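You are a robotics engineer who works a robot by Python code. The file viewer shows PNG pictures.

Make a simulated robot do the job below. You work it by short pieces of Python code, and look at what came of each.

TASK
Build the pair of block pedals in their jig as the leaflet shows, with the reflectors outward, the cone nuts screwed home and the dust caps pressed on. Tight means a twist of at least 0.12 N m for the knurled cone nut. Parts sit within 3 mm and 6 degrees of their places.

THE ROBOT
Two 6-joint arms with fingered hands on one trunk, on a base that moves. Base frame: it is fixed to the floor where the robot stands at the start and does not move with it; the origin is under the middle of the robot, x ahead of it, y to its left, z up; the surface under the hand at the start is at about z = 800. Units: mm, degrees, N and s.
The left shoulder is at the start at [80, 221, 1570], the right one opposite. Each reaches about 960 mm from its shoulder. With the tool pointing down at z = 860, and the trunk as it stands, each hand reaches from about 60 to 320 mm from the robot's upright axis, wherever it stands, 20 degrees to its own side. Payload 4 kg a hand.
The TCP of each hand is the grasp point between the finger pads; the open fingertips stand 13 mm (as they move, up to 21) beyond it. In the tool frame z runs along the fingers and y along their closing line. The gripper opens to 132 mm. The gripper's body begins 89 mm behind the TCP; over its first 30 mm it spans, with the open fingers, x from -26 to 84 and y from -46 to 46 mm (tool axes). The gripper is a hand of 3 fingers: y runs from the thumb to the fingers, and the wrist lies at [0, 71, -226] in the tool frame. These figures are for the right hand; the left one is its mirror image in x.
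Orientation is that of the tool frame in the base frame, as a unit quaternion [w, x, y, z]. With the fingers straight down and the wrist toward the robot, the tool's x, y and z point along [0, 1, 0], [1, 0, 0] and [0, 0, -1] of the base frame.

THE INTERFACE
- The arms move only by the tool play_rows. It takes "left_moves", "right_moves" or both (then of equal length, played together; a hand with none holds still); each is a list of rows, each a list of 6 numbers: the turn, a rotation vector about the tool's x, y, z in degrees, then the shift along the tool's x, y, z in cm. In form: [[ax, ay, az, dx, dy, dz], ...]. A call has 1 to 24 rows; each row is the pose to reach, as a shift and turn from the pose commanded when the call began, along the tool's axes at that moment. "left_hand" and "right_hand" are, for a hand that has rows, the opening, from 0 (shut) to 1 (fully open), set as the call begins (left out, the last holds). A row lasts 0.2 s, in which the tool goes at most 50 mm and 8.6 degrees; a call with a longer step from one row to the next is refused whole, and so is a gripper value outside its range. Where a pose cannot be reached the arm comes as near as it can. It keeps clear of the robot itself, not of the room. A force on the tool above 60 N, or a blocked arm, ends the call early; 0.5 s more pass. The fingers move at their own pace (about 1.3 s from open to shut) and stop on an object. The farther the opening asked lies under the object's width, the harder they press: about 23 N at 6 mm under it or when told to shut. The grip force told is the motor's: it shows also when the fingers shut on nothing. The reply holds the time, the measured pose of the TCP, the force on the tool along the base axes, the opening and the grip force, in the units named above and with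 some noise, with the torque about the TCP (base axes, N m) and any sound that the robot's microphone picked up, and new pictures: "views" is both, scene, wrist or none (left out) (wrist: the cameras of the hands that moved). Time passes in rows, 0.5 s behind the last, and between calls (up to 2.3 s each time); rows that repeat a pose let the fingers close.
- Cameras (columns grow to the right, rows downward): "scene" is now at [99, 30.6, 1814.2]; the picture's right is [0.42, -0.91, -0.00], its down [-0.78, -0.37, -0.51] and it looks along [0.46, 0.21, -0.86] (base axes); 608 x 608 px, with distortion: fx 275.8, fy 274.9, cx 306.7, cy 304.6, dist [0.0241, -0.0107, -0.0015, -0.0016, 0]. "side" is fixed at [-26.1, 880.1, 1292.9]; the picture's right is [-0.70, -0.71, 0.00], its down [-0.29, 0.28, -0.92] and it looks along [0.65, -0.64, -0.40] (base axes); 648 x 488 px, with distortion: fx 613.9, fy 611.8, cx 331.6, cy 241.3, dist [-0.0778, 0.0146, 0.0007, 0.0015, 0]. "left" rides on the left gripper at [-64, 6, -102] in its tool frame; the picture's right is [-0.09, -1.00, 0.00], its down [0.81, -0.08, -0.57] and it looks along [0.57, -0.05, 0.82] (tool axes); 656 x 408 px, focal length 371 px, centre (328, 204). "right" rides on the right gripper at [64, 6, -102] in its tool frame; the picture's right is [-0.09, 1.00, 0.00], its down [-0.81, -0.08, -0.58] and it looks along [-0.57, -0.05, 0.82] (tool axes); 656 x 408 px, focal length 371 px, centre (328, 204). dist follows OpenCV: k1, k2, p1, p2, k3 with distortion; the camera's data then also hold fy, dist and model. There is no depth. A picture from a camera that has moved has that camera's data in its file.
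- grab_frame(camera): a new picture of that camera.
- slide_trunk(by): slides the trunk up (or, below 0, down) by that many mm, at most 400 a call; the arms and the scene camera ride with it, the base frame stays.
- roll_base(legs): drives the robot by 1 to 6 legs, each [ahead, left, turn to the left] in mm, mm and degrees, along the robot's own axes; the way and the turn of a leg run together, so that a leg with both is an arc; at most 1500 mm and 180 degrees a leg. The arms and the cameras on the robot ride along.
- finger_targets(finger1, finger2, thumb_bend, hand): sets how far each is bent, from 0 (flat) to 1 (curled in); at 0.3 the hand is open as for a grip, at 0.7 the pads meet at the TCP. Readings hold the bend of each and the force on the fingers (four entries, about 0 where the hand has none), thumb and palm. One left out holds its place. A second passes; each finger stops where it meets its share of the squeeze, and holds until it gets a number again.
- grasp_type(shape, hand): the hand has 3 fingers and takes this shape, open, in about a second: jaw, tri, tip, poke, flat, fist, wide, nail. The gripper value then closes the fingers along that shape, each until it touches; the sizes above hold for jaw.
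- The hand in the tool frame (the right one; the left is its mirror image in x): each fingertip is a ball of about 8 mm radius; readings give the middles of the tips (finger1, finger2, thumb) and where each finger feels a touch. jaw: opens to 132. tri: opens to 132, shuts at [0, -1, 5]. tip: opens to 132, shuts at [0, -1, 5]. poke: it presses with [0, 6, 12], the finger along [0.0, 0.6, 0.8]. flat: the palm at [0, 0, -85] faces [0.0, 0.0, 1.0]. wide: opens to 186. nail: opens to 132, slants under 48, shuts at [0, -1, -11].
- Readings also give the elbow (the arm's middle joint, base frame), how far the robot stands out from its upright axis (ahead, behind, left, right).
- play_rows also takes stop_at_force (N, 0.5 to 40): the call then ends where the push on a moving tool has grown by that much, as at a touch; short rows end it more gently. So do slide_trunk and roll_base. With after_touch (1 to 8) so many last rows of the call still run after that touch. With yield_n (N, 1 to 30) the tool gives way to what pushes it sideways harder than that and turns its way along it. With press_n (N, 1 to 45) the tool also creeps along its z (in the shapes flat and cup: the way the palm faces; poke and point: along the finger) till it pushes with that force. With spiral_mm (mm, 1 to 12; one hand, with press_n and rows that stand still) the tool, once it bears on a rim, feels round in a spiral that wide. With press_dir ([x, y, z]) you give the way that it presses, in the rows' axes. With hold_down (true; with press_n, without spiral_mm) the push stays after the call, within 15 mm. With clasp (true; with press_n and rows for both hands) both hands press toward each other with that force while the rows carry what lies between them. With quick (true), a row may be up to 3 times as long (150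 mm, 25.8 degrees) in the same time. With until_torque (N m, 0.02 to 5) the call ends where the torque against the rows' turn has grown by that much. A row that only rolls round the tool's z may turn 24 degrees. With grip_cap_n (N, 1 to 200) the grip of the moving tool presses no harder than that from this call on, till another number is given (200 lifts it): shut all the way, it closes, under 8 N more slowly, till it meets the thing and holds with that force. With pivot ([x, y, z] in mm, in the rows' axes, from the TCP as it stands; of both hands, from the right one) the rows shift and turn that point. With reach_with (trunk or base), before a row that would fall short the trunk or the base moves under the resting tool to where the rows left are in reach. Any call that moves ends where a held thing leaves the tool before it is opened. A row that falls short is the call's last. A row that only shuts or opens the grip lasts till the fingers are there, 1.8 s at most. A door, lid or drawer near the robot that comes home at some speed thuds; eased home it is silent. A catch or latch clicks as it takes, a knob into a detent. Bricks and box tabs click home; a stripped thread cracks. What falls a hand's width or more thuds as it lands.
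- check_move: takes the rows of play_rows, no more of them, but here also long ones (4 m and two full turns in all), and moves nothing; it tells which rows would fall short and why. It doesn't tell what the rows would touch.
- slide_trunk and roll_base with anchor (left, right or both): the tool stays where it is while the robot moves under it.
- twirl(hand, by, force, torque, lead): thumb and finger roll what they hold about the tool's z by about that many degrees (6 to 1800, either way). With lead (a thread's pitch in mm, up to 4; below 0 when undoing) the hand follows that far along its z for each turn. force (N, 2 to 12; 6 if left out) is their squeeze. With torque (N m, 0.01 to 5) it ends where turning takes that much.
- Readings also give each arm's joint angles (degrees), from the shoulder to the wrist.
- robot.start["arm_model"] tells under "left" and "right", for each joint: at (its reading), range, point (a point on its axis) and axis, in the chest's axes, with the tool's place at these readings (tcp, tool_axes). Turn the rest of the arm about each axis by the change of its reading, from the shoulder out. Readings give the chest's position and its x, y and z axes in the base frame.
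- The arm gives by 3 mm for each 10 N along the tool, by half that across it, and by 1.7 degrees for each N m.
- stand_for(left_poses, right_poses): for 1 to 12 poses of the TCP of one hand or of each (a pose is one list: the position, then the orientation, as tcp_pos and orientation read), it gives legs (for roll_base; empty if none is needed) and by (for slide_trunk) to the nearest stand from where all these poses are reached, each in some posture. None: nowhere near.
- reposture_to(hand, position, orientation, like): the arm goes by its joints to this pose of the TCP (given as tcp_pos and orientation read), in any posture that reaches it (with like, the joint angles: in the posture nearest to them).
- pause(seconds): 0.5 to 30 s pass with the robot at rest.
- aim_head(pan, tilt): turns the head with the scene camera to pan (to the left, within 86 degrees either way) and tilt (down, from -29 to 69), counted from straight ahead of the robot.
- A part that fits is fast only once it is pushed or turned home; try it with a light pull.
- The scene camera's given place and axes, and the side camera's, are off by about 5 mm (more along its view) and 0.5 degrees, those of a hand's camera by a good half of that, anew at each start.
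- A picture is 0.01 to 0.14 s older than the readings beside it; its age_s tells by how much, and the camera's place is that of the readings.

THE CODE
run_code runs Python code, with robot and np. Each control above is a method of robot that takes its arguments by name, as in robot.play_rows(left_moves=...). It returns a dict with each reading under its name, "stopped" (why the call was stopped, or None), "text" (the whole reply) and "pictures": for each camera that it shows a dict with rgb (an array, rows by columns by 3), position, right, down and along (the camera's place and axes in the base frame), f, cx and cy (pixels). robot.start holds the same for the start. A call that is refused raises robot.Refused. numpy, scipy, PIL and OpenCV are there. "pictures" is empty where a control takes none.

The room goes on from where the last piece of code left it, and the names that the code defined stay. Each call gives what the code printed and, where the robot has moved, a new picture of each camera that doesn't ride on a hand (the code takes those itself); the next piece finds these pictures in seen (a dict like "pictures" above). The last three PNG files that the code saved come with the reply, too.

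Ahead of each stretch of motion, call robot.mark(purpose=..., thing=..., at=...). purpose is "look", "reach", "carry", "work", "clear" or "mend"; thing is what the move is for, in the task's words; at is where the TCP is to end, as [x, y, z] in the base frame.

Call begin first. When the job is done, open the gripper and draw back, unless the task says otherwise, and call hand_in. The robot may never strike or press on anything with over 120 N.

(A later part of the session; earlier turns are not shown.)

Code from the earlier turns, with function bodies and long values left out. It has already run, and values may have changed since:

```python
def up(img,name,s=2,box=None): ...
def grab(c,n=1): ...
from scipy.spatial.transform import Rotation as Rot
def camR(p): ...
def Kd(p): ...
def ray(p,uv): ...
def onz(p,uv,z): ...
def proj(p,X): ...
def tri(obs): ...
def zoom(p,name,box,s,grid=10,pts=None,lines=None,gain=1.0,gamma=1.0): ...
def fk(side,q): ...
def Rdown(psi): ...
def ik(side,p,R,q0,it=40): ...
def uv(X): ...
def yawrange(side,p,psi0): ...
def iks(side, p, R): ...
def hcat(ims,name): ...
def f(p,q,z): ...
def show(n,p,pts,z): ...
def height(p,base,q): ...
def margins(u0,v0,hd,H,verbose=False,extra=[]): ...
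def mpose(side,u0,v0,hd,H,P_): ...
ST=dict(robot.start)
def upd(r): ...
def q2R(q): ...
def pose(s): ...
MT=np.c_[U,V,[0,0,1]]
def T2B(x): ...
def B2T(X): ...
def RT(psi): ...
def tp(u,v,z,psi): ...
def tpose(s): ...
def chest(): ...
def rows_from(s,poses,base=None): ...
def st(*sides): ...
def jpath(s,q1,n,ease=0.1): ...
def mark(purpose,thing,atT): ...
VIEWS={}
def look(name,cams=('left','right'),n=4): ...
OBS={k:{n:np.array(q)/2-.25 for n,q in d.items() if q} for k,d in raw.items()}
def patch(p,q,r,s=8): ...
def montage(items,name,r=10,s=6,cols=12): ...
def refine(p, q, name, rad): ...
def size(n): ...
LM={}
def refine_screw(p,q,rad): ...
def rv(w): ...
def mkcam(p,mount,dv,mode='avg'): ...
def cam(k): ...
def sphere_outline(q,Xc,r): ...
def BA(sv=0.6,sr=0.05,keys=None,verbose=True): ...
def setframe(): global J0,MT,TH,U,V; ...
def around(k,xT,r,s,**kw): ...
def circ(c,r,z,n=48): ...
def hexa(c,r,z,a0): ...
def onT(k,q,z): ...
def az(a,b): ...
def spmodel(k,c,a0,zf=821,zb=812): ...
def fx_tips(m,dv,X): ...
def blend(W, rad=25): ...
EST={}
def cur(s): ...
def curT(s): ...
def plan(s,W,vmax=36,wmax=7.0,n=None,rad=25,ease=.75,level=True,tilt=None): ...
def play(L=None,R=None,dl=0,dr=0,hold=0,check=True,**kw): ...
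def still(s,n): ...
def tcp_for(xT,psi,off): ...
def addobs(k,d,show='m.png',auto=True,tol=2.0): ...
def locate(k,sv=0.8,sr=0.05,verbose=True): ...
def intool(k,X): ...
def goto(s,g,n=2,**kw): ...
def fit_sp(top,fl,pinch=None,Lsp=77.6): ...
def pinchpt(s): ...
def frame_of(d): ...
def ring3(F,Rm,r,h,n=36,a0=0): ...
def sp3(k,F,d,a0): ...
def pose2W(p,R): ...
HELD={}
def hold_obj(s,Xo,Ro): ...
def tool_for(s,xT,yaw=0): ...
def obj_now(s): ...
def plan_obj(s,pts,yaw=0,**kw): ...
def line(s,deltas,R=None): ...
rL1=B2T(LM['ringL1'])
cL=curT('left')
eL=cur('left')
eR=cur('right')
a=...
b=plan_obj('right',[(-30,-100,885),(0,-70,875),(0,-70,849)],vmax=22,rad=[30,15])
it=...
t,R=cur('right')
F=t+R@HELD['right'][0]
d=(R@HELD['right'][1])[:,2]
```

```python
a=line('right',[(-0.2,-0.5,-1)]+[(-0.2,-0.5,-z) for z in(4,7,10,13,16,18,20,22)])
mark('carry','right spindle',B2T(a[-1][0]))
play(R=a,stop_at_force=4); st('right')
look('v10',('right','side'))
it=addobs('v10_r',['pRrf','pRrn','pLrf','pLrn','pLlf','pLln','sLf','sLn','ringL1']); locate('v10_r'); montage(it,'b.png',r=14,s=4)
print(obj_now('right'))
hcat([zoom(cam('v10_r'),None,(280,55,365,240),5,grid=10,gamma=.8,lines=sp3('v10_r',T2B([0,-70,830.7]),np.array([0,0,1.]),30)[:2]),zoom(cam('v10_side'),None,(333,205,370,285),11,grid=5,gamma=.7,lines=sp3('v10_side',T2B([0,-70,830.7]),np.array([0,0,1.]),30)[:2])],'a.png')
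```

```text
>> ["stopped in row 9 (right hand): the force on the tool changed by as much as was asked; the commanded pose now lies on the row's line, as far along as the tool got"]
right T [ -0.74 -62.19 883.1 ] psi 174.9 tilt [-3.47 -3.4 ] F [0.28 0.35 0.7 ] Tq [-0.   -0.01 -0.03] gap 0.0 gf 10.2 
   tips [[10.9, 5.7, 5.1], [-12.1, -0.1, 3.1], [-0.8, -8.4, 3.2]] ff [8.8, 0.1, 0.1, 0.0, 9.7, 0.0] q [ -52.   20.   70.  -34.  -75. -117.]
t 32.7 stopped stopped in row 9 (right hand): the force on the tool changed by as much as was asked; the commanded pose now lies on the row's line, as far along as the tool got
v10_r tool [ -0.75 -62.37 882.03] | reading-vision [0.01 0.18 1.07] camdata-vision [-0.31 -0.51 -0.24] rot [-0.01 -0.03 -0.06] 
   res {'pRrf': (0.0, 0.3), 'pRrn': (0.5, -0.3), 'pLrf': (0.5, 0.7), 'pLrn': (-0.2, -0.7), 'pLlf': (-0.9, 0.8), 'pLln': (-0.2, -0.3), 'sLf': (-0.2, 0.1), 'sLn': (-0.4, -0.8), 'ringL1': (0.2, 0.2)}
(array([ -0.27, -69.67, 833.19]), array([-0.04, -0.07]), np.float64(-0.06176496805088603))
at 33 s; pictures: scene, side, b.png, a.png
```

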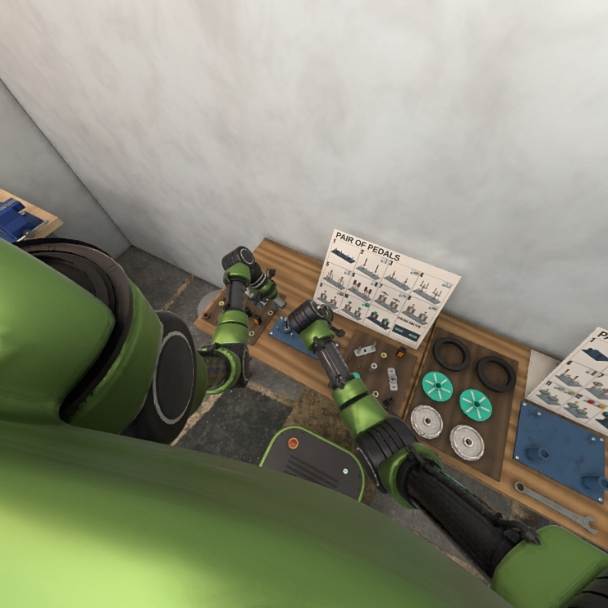

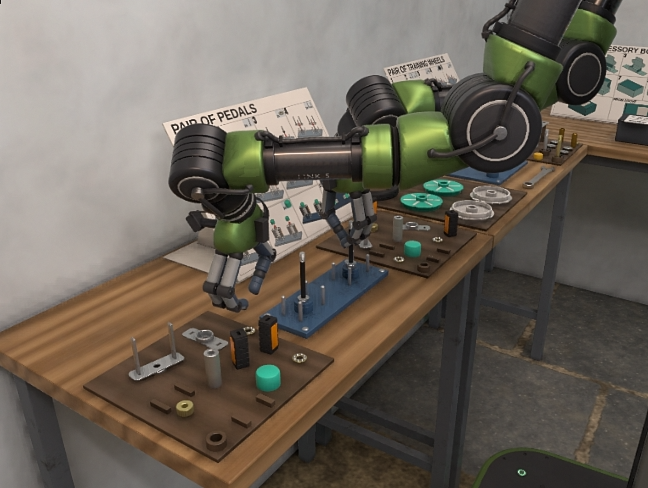

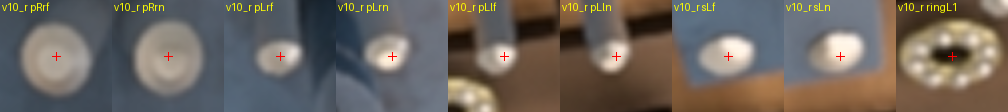

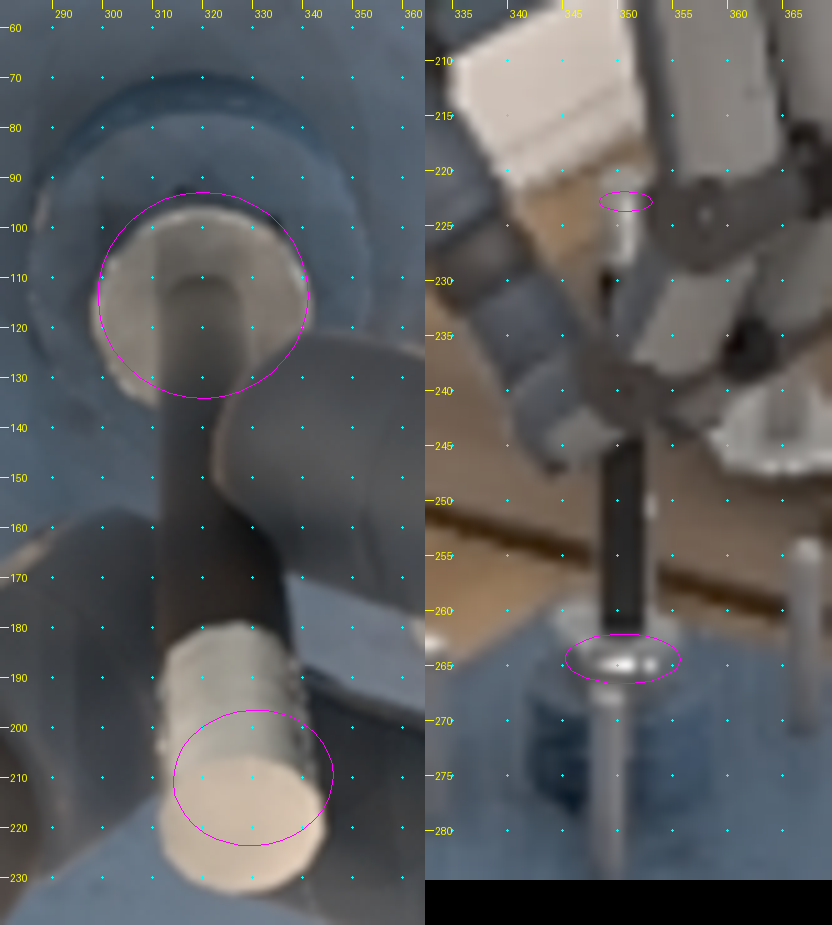

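```python
for k,nm in(('v9_r','a.png'),):
    t,R=cam(k)['tool']; F=t+R@HELD['right'][0]; d=(R@HELD['right'][1])[:,2]
ims=[zoom(cam(k),None,(294,78,348,140),9.5,grid=5,gamma=.7) for k in('v6_r','v9_r','v10_r')]; hcat(ims,'a.png')
q=cam('v9_r'); Rm=frame_of(d)
for a in range(-180,180,15): print(a,proj(q,ring3(F,Rm,8.1,-9,1,a)[0]),proj(q,ring3(F,Rm,8.1,-3,1,a)[0]))
hcat([zoom(cam(k),None,(340,248,361,272),24,grid=5,gamma=.8) for k in('v9_side','v10_side')]+[zoom(cam('v7_side'),None,(292,281,313,305),24,grid=5,gamma=.8)],'b.png')
```

```text
-180 [338.37 106.57] [339.42 110.63]
-165 [336.93 102.06] [337.93 106.01]
-150 [334.32  98.07] [335.25 101.91]
-135 [330.73  94.87] [331.54  98.63]
-120 [326.38  92.73] [327.05  96.43]
-105 [321.6   91.79] [322.11  95.47]
-90 [316.72  92.15] [317.08  95.84]
-75 [312.12  93.76] [312.32  97.5 ]
-60 [308.11  96.52] [308.18 100.33]
-45 [304.99 100.2 ] [304.96 104.12]
-30 [302.97 104.54] [302.87 108.58]
-15 [302.16 109.22] [302.04 113.38]
0 [302.61 113.9 ] [302.5  118.18]
15 [304.26 118.28] [304.2  122.67]
30 [306.98 122.06] [307.01 126.55]
45 [310.56 125.01] [310.71 129.57]
60 [314.78 126.96] [315.05 131.56]
75 [319.35 127.79] [319.77 132.41]
90 [323.98 127.44] [324.54 132.05]
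105 [328.39 125.96] [329.09 130.52]
120 [332.28 123.41] [333.11 127.92]
135 [335.41 119.97] [336.34 124.38]
150 [337.57 115.83] [338.57 120.14]
165 [338.58 111.26] [339.63 115.45]
at 33 s; pictures: a.png, b.png
```

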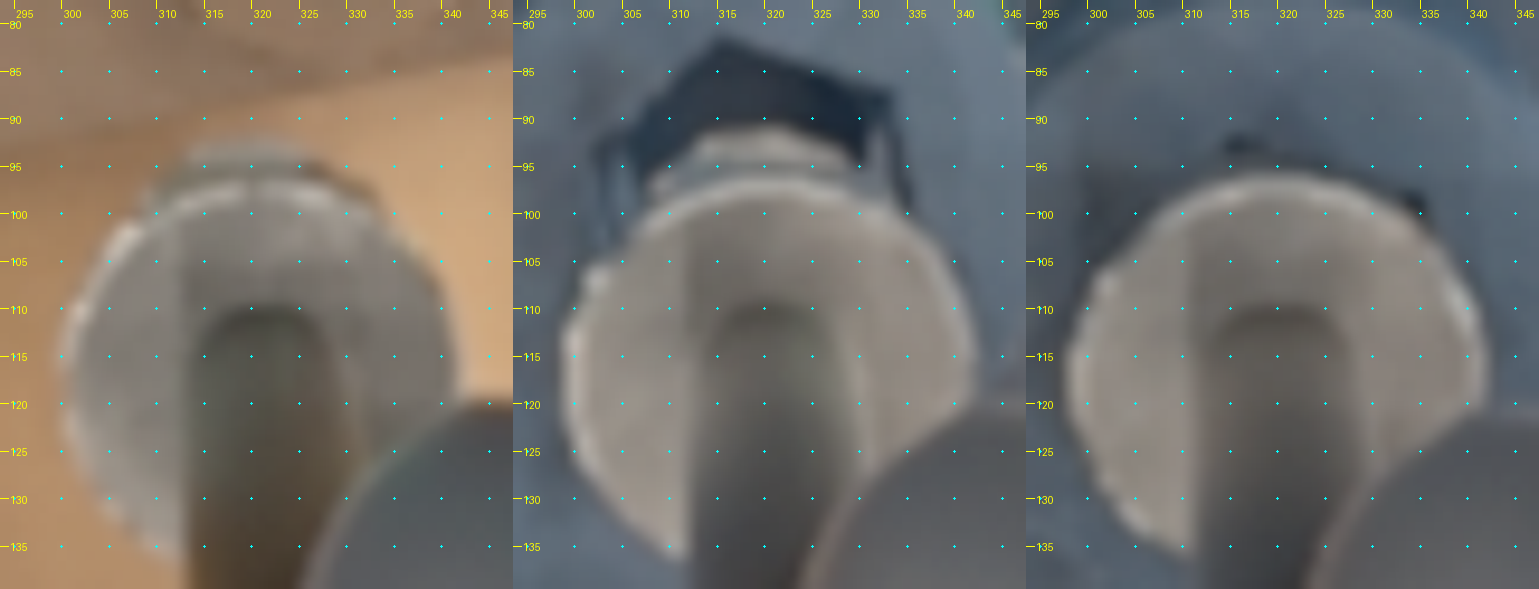

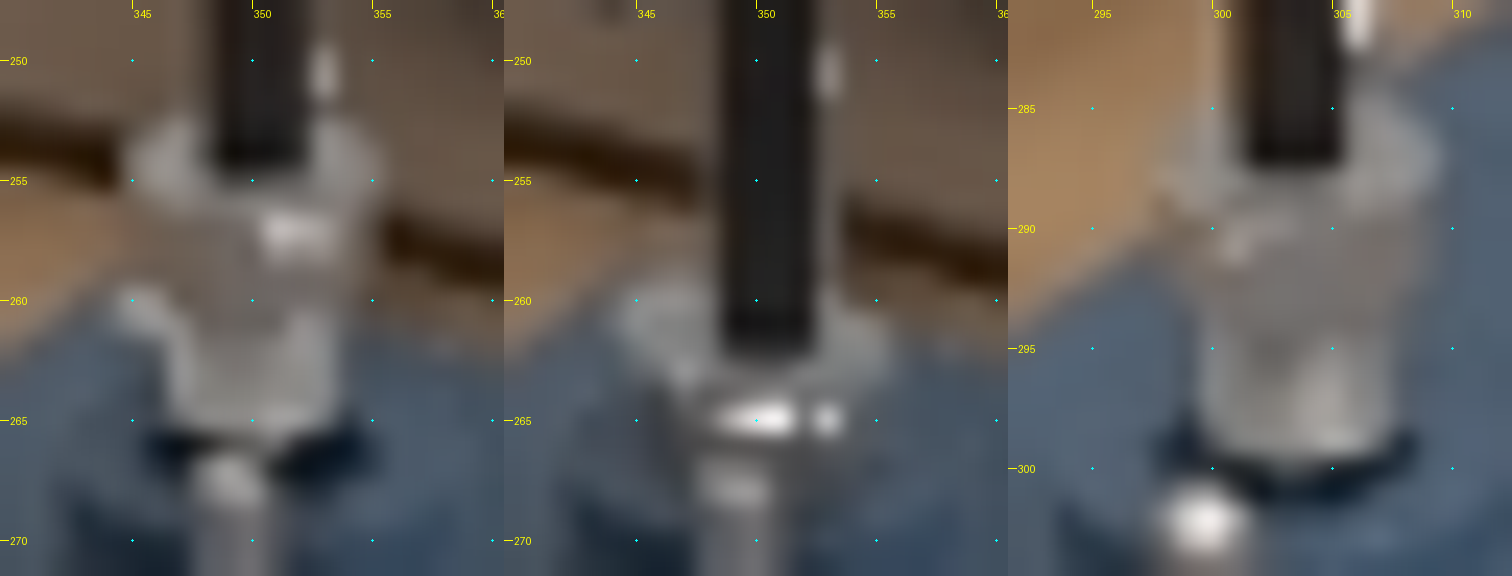

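```python
def turn_about(s,cT,angs,dz=None):
    t,R=cur(s); c=T2B([cT[0],cT[1],0]); out=[]
    for i,a in enumerate(angs):
        Rz=rv([0,0,np.radians(a)]); out.append((c+Rz@(t-c)+[0,0,0 if dz is None else dz[i]],Rz@R))
    return out
def down_dir(s): return (cur(s)[1].T@np.array([0,0,-1.])).tolist()
a=turn_about('right',(0,-70),[4,8,12,16,20,24,28,32,35])
mark('mend','right spindle',B2T(a[-1][0])-[0,0,5])
play(R=a,hold=3,press_n=3,press_dir=down_dir('right')); st('right')
look('v11',('right','side'))
it=addobs('v11_r',['pRrf','pRrn','sRf']); montage(it,'b.png',r=14,s=4)
up(VIEWS['v11_r']['rgb'],'c.png',2)
hcat([zoom(cam('v11_r'),None,(280,55,365,240),5,grid=10,gamma=.8,lines=sp3('v11_r',T2B([0,-70,830.7]),np.array([0,0,1.]),30)[:2]),zoom(cam('v11_side'),None,(333,205,370,285),11,grid=5,gamma=.7,lines=sp3('v11_side',T2B([0,-70,830.7]),np.array([0,0,1.]),30)[:2])],'a.png')
```

```text
right T [ -4.86 -64.66 878.1 ] psi 209.8 tilt [-1.2  -4.94] F [-0.36  0.69  0.8 ] Tq [-0.01 -0.01  0.  ] gap 0.0 gf 7.5 
   tips [[12.6, 0.7, 4.4], [-11.4, 2.1, 4.3], [-0.3, -6.4, 3.1]] ff [0.0, 0.0, 0.0, 0.0, 0.0, 0.0] q [ -50.   14.   77.  -19.  -59. -153.]
t 35.8 stopped None
at 36 s; pictures: scene, side, b.png, c.png, a.png
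```

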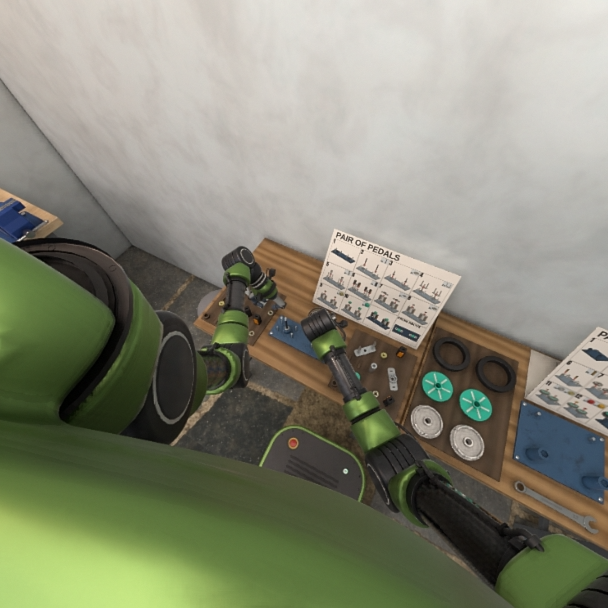

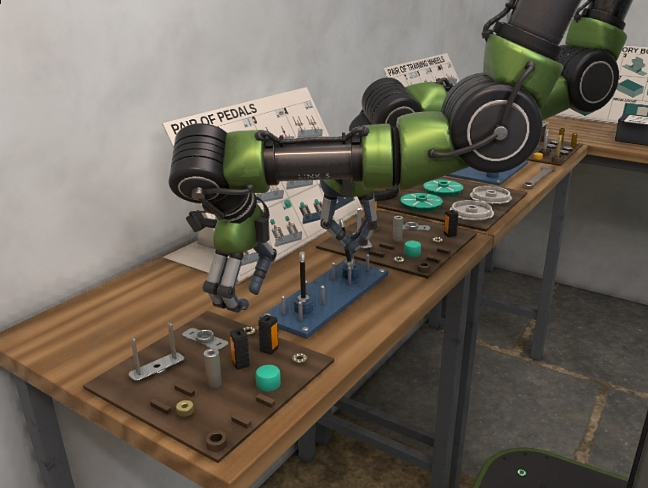

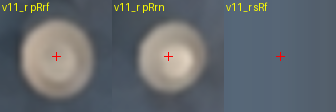

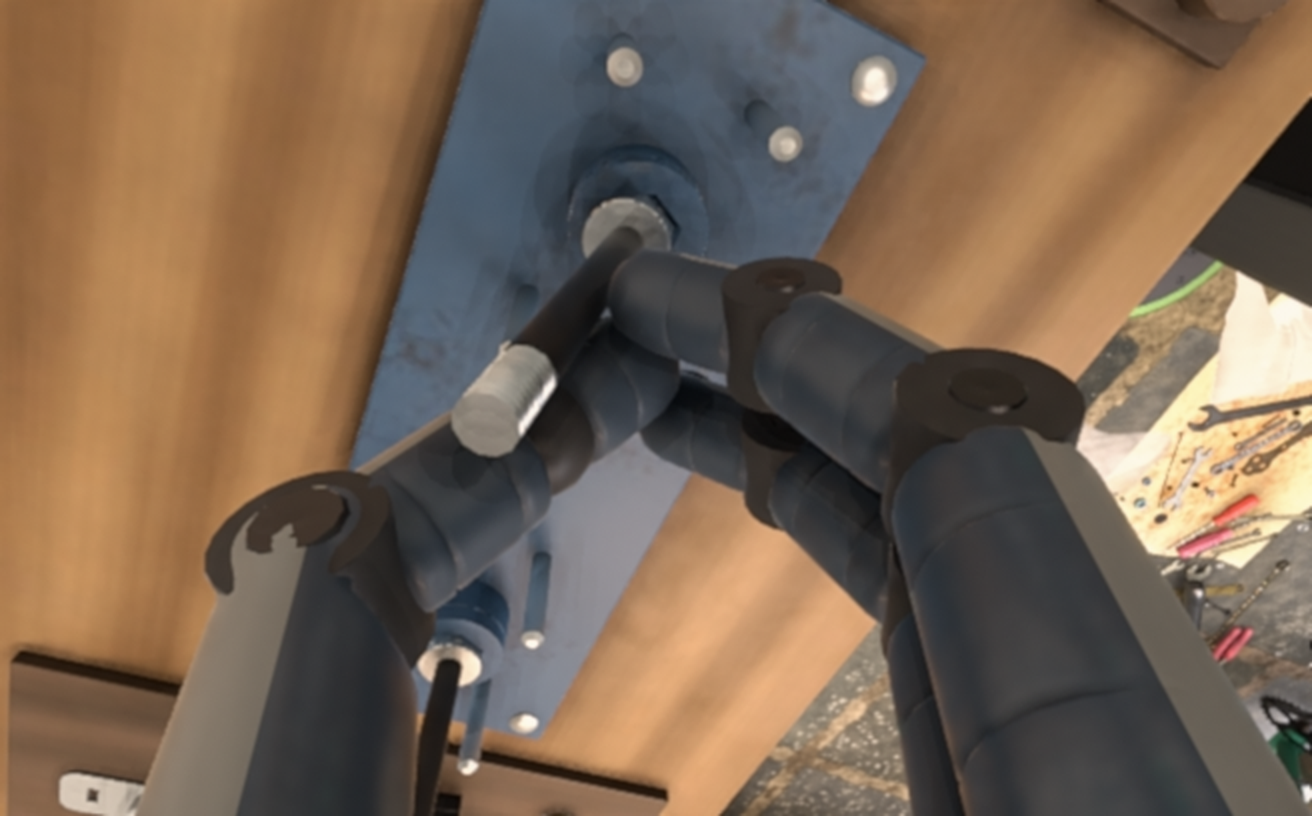

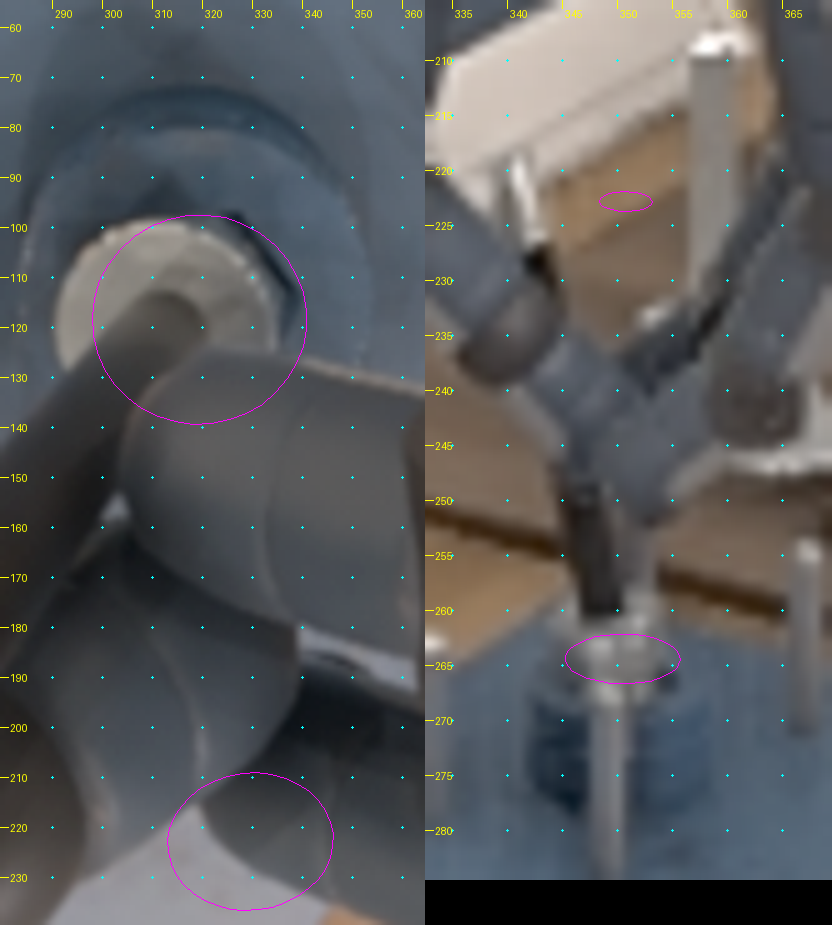

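```python
OBS['v11_r']={}
it=addobs('v11_r',dict(pRrf=(625,66),pRrn=(786,144),sRn=(874,81),pLrn=(533,639),sLn=(524,722),pLln=(468,766))); locate('v11_r'); montage(it,'b.png',r=14,s=4)
hcat([zoom(cam('v11_r'),None,(280,70,360,150),10,grid=5,gamma=.6),zoom(cam('v11_r'),None,(215,160,290,235),7,grid=5,gamma=.8)],'a.png')
zoom(cam('v11_side'),'c.png',(330,210,370,280),15,grid=5,gamma=.8)
```

```text
v11_r tool [ -5.36 -64.82 876.99] | reading-vision [0.49 0.16 1.11] camdata-vision [ 0.14 -0.68  0.22] rot [-0.03 -0.02 -0.15] 
   res {'pRrf': (0.2, 0.9), 'pRrn': (0.7, 0.1), 'sRn': (-0.1, -0.8), 'pLrn': (-0.1, 0.2), 'sLn': (-0.6, -0.2), 'pLln': (-0.6, -0.6)}
at 36 s; pictures: b.png, a.png, c.png
```

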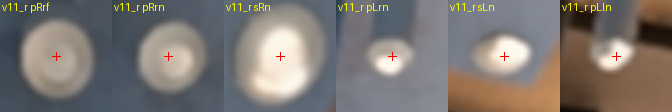

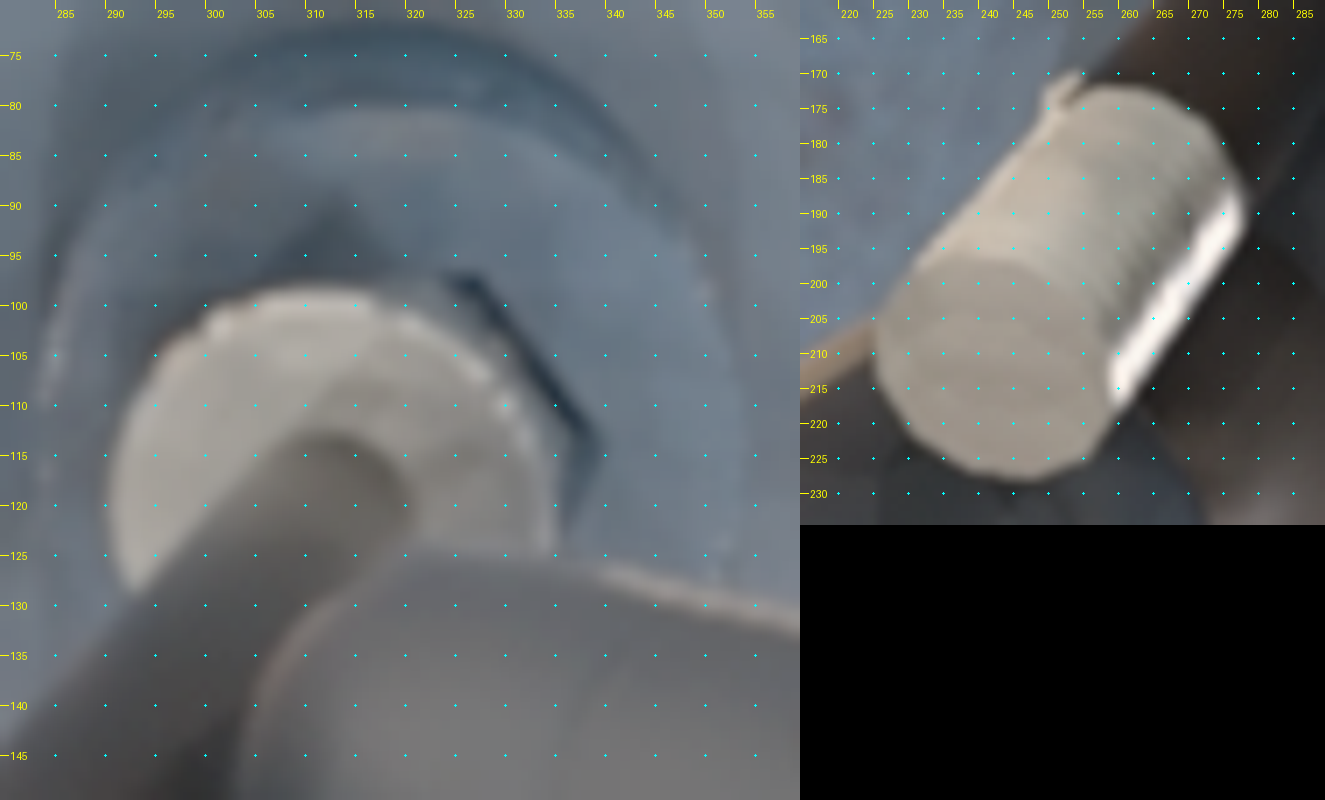

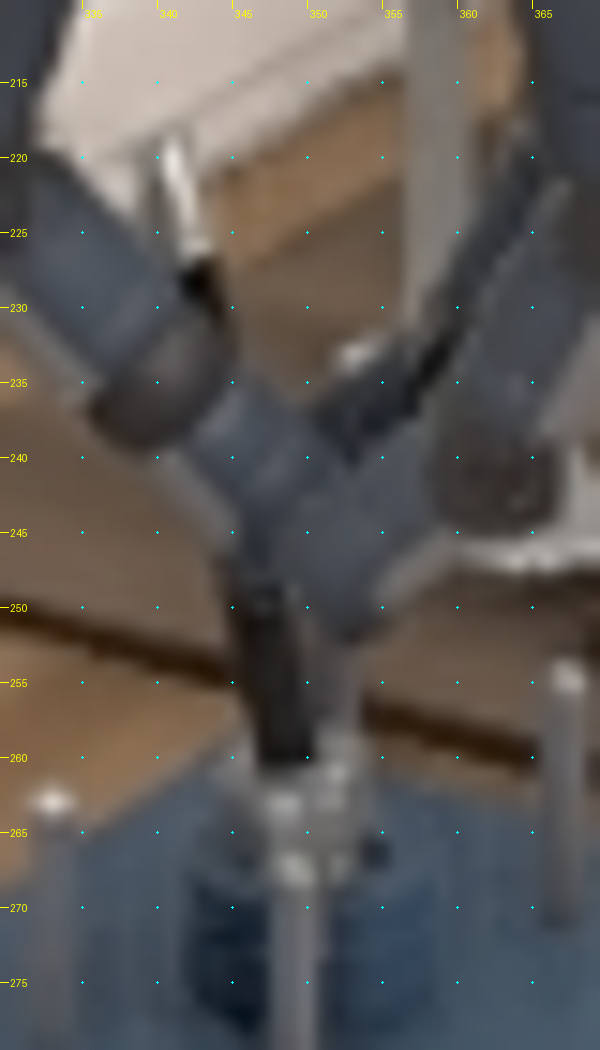

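```python
FR,dR=fit_sp([('v11_r',(243,212.3),.4),('v11_side',(340.3,218),.6)],[('v11_r',(312.3,120.3),.4),('v11_side',(348.6,260),.4)])
print(B2T(FR),np.degrees(MT.T@dR)[:2],'top',B2T(FR+77.6*dR),'stub end',B2T(FR-19*dR))
t,R=cur('right')
for h in(20,30,40,50,60,77): print(h,R.T@(FR+h*dR-t))
hcat([zoom(cam('v11_r'),None,(285,85,350,140),8,grid=0,gamma=.6,lines=[proj(cam('v11_r'),ring3(FR,frame_of(dR),8.1,-9,6,a0)),proj(cam('v11_r'),ring3(FR,frame_of(dR),9,0))]) for a0 in(15,30,45)],'a.png')
```

```text
res [-0.01  0.01  0.07 -0.39 -0.2   0.    0.93  0.35]
[  3.38 -70.44 837.8 ] [12.28  1.16] top [ 20.01 -68.87 913.58] stub end [ -0.69 -70.83 819.25]
20 [ 9.75 -9.86 19.76]
30 [ 11.26 -11.25   9.98]
40 [ 12.77 -12.63   0.19]
50 [ 14.28 -14.02  -9.6 ]
60 [ 15.79 -15.41 -19.39]
77 [ 18.36 -17.76 -36.02]
at 36 s; pictures: a.png
```

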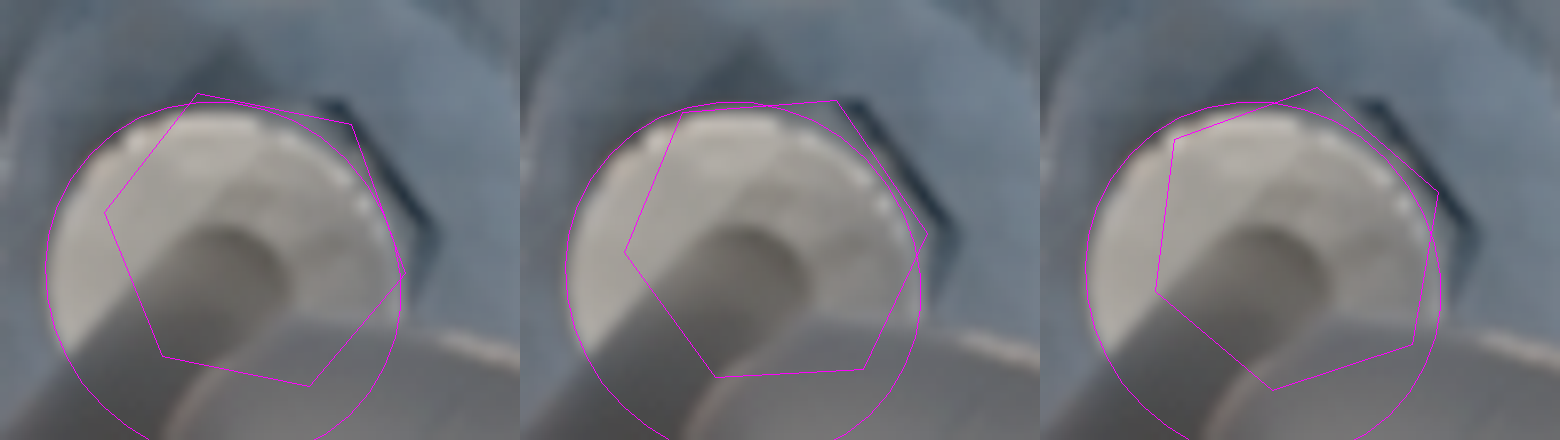

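```python
def ppath(s,targets,ns):
    p0,R0=cur(s); out=[]
    for (p,R),n in zip(targets,ns):
        w=Rot.from_matrix(R@R0.T).as_rotvec()
        for k in range(1,n+1):
            t=k/n; t=t-0.5*np.sin(2*np.pi*t)/(2*np.pi); out.append((p0+(p-p0)*t,rv(w*t)@R0))
        p0,R0=p,R
    return out
t,R=cur('right')
Rg=frame_of(dR)@Rdown(200); pg=FR+38*dR-Rg@np.array([5.6,-1.0,4.6])
print(pose2W(pg,Rg))
a=ppath('right',[(t+R@[-2,0,0],R),(pg,Rg)],[2,4])
mark('mend','right spindle',B2T(pg))
play(R=a,hold=1,right_hand=0.27); st('right')
look('v12',('right','side'))
up(VIEWS['v12_r']['rgb'],'a.png',2)
```

```text
(array([  9.71, -64.65, 879.92, 200.33]), array([-1.21, 12.38, -0.33]))
right T [  9.5  -64.53 879.4 ] psi 200.4 tilt [-12.19  -1.3 ] F [ 0.28 -0.57  0.7 ] Tq [ 0.02 -0.01  0.  ] gap 35.8 gf 0.1 
   tips [[11.3, 26.4, 4.6], [-12.5, 25.4, 5.1], [0.0, -26.9, 4.2]] ff [0.1, 0.0, 0.1, 0.0, 0.0, 0.0] q [ -45.   19.   71.  -11.  -64. -149.]
t 37.5 stopped None
at 38 s; pictures: scene, side, a.png
```

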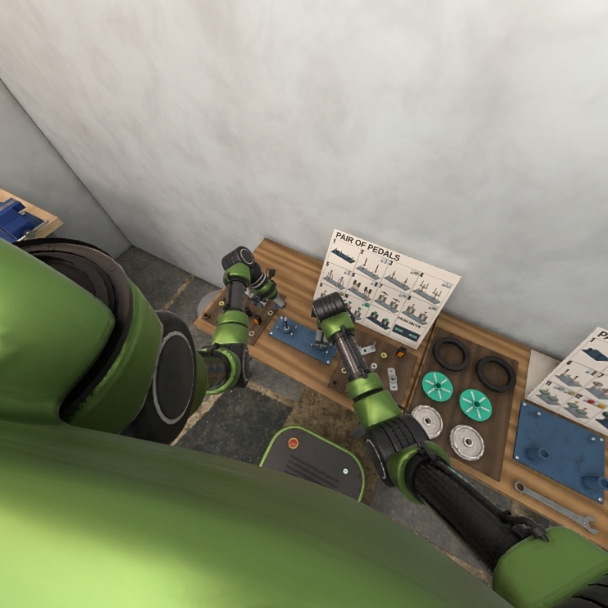

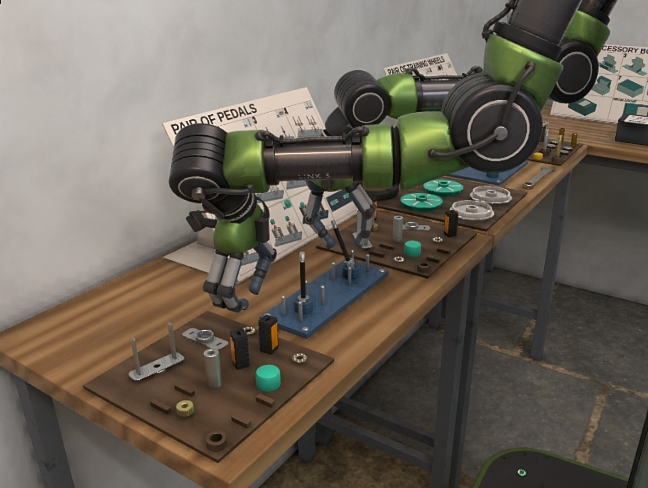

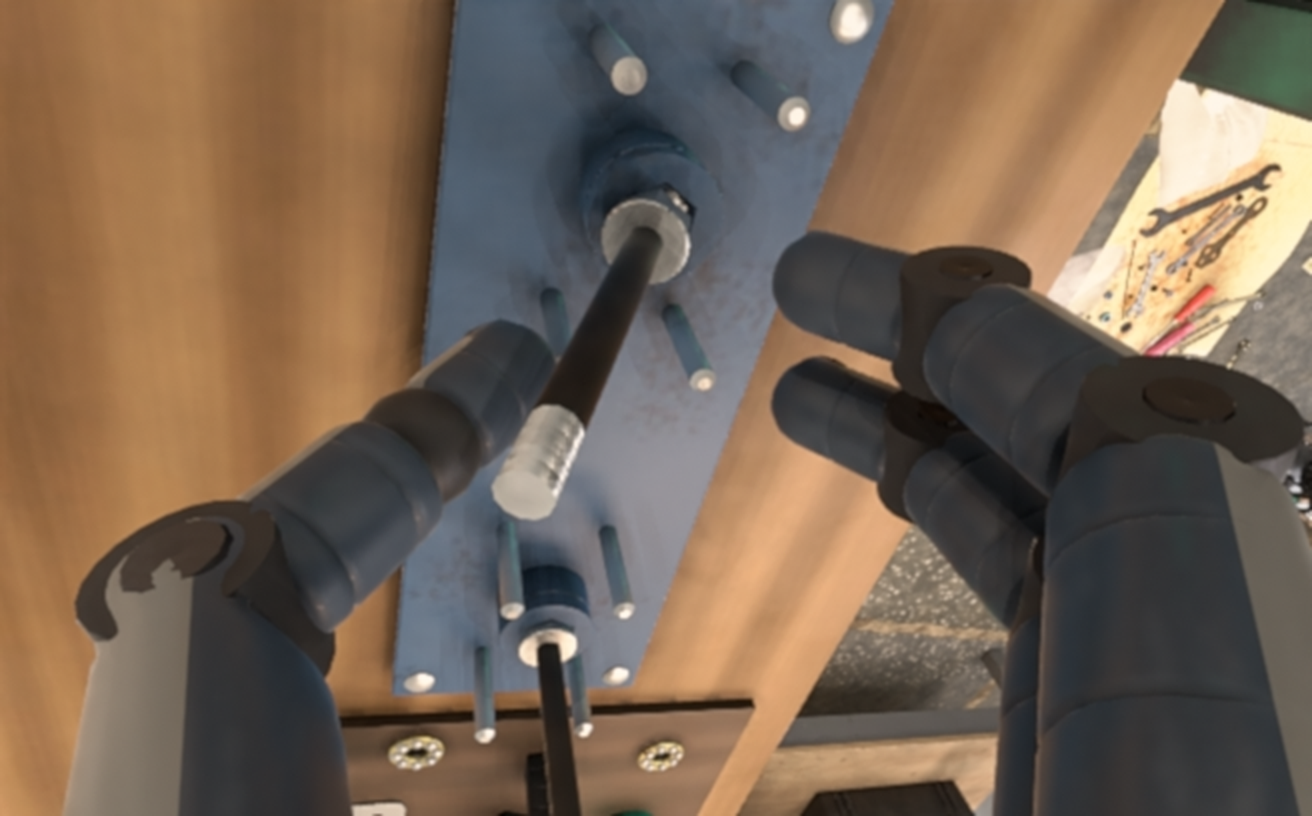

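```python
it=addobs('v12_r',dict(pRrf=(628,75),pRrn=(794,113),pRln=(702,379),pLrf=(512,610),pLrn=(624,609),pLlf=(485,735),sLf=(419,682),sLn=(616,675),ringL1=(416,752),ringL2=(661,756))); locate('v12_r'); montage(it,'b.png',r=14,s=4)
hcat([zoom(cam('v12_r'),None,(285,70,365,150),8.5,grid=5,gamma=.6),zoom(cam('v12_r'),None,(235,195,300,270),6,grid=5,gamma=.8),zoom(cam('v12_side'),None,(322,210,364,280),11,grid=5,gamma=.8)],'a.png')
```

```text
v12_r tool [  8.85 -64.62 879.49] | reading-vision [ 0.65  0.09 -0.09] camdata-vision [ 0.83 -0.24  0.63] rot [-0.   -0.   -0.04] 
   res {'pRrf': (0.8, 0.4), 'pRrn': (-1.1, -1.1), 'pRln': (0.8, 1.1), 'pLrf': (0.2, 0.1), 'pLrn': (-0.2, -1.0), 'pLlf': (-0.1, 0.1), 'sLf': (-0.6, -1.0), 'sLn': (-0.5, 0.3), 'ringL1': (0.2, 0.2), 'ringL2': (0.1, 0.1)}
at 38 s; pictures: b.png, a.png
```

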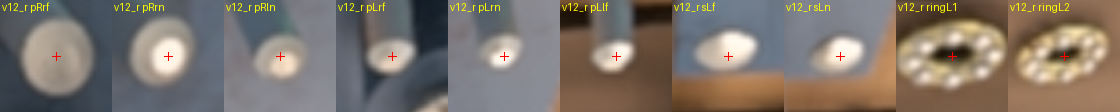

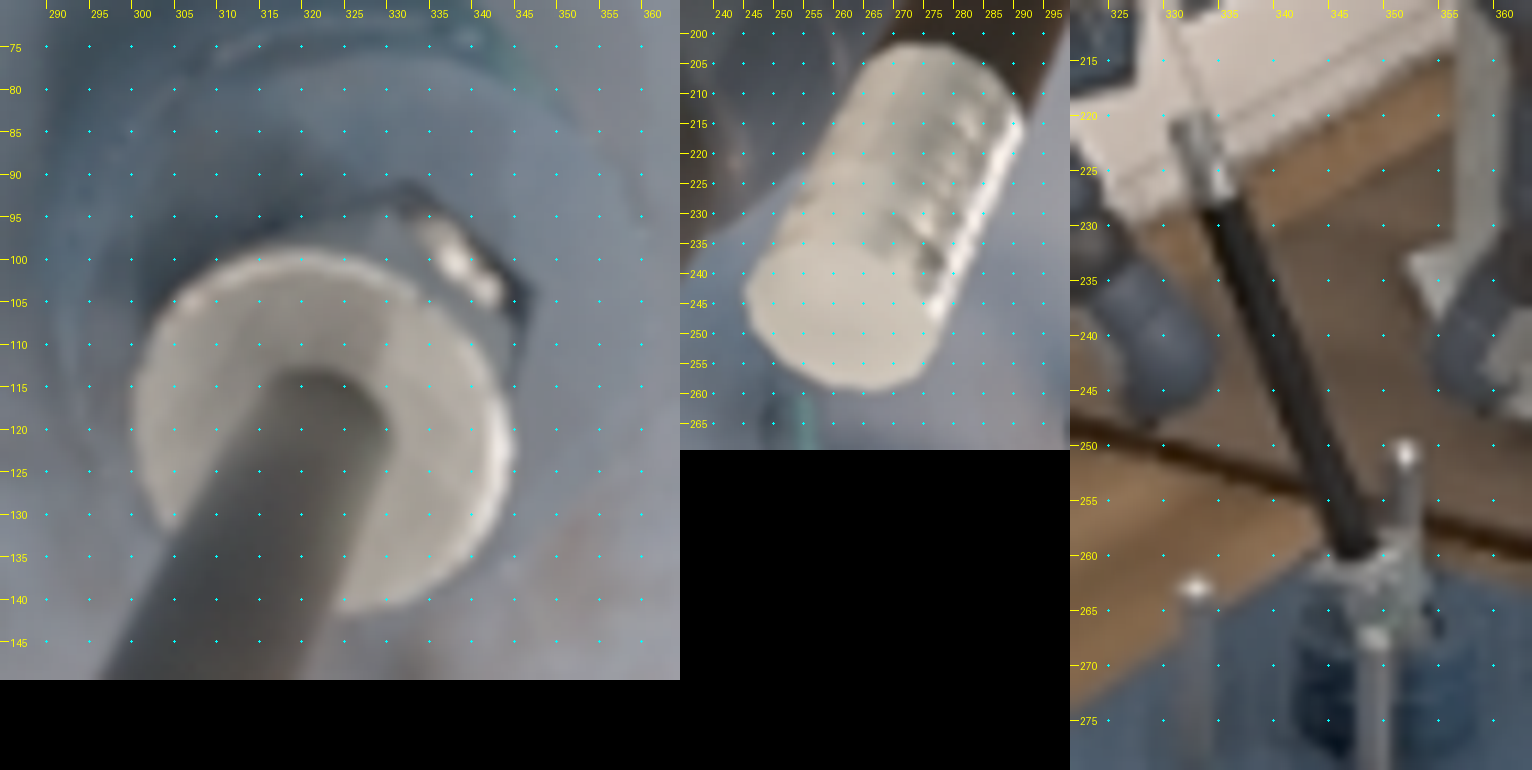

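```python
FR,dR=fit_sp([('v12_r',(261.8,247),.5),('v12_side',(332.6,220.2),.6)],[('v12_r',(322.7,120),.4),('v12_side',(347.7,259.6),.4)])
print(B2T(FR),np.degrees(np.arcsin(MT.T@dR))[:2],'top',B2T(FR+77.6*dR),'stub end',B2T(FR-19*dR))
t,R=cur('right')
for h in(20,30,40,50,60,77): print(h,R.T@(FR+h*dR-t))
hcat([zoom(cam('v12_r'),None,(292,80,357,145),8,grid=0,gamma=.6,lines=[proj(cam('v12_r'),ring3(FR,frame_of(dR),8.1,-9,6,a0)),proj(cam('v12_r'),ring3(FR,frame_of(dR),9,0))]) for a0 in(20,30,40)],'a.png')
```

```text
res [ 0.01  0.05 -0.64 -1.76 -0.14 -0.04  0.98  1.26]
[  4.71 -69.72 837.83] [21.8   3.93] top [ 33.52 -64.4  909.68] stub end [ -2.35 -71.02 820.23]
20 [ 5.78 -6.53 22.01]
30 [ 5.93 -8.25 12.16]
40 [ 6.08 -9.97  2.31]
50 [  6.23 -11.69  -7.54]
60 [  6.39 -13.41 -17.39]
77 [  6.64 -16.34 -34.13]
at 38 s; pictures: a.png
```

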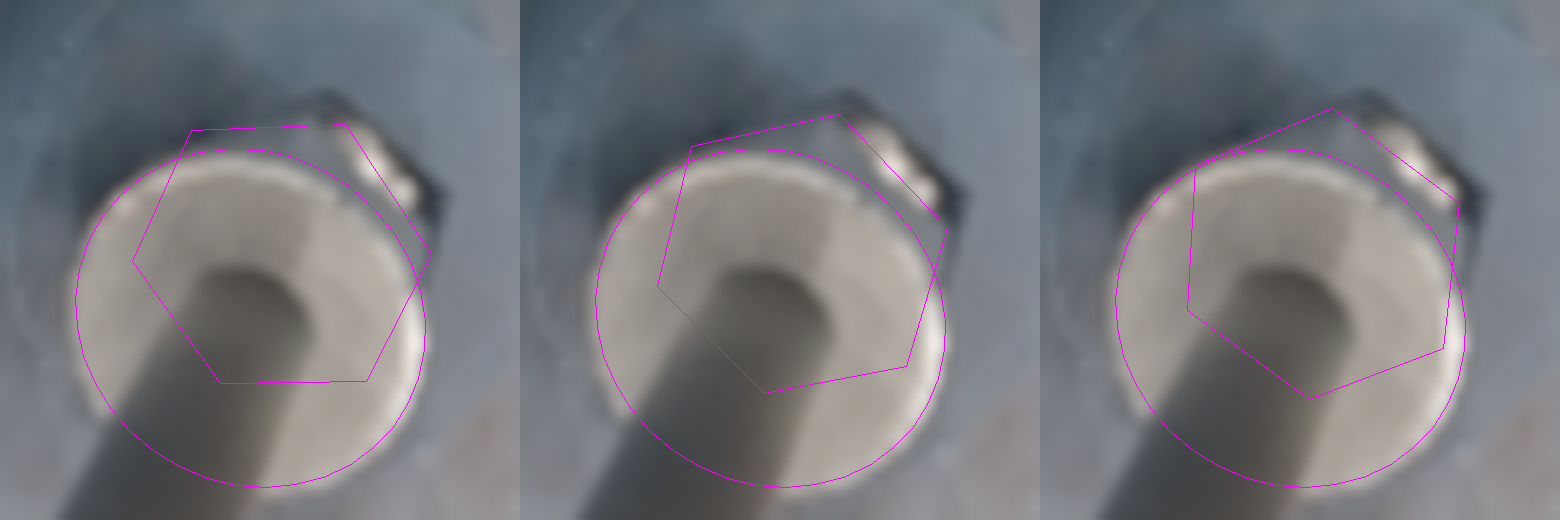

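```python
Rg=frame_of(dR)@Rdown(200); pg=FR+38*dR-Rg@np.array([5.6,-1.0,4.6])
a=ppath('right',[(pg,Rg)],[4])
mark('mend','right spindle',B2T(pg))
play(R=a,hold=1,right_hand=0.15); st('right')
look('v13',('right','side'))
it=addobs('v13_r',['pRrf','pRrn','pRln','pLrf','pLrn','pLlf','sLf','sLn','ringL1','ringL2']); montage(it,'b.png',r=14,s=4); locate('v13_r')
t,R=cur('right')
for h in(30,38,50): print(h,R.T@(FR+h*dR-t))
q=cam('v13_r')
zoom(q,'a.png',(220,50,450,280),4,grid=10,gamma=.7,lines=sp3('v13_r',FR,dR,30)[:2]+[sphere_outline(q,t+R@np.array(x),8) for x in ST['right_fingertips']])
```

```text
right T [ 17.88 -62.27 879.5 ] psi 200.5 tilt [-21.2   -3.69] F [-0.53 -0.09 -0.7 ] Tq [ 0.01 -0.   -0.01] gap 20.1 gf 0.1 
   tips [[12.1, 18.3, 4.8], [-12.8, 16.7, 5.1], [-0.5, -19.0, 3.0]] ff [0.1, 0.0, 0.0, 0.0, 0.0, 0.1] q [ -42.   27.   58.   -5.  -68. -153.]
t 38.9 stopped None
v13_r tool [ 18.82 -62.05 877.5 ] | reading-vision [-0.94 -0.22  2.  ] camdata-vision [-0.4  -0.67  1.16] rot [ 0.03 -0.01  0.04] 
   res {'pRrf': (0.0, 0.2), 'pRrn': (-0.5, -0.0), 'pRln': (-0.1, -0.5), 'pLrf': (0.8, 0.7), 'pLrn': (0.2, -0.4), 'pLlf': (-0.2, 0.6), 'sLf': (-0.2, -0.4), 'sLn': (0.1, -0.5), 'ringL1': (0.1, 0.5), 'ringL2': (0.1, -0.1)}
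30 [ 5.11 -0.02 12.48]
38 [ 5.08 -0.01  4.48]
50 [ 5.02  0.   -7.52]
at 39 s; pictures: scene, side, b.png, a.png
```

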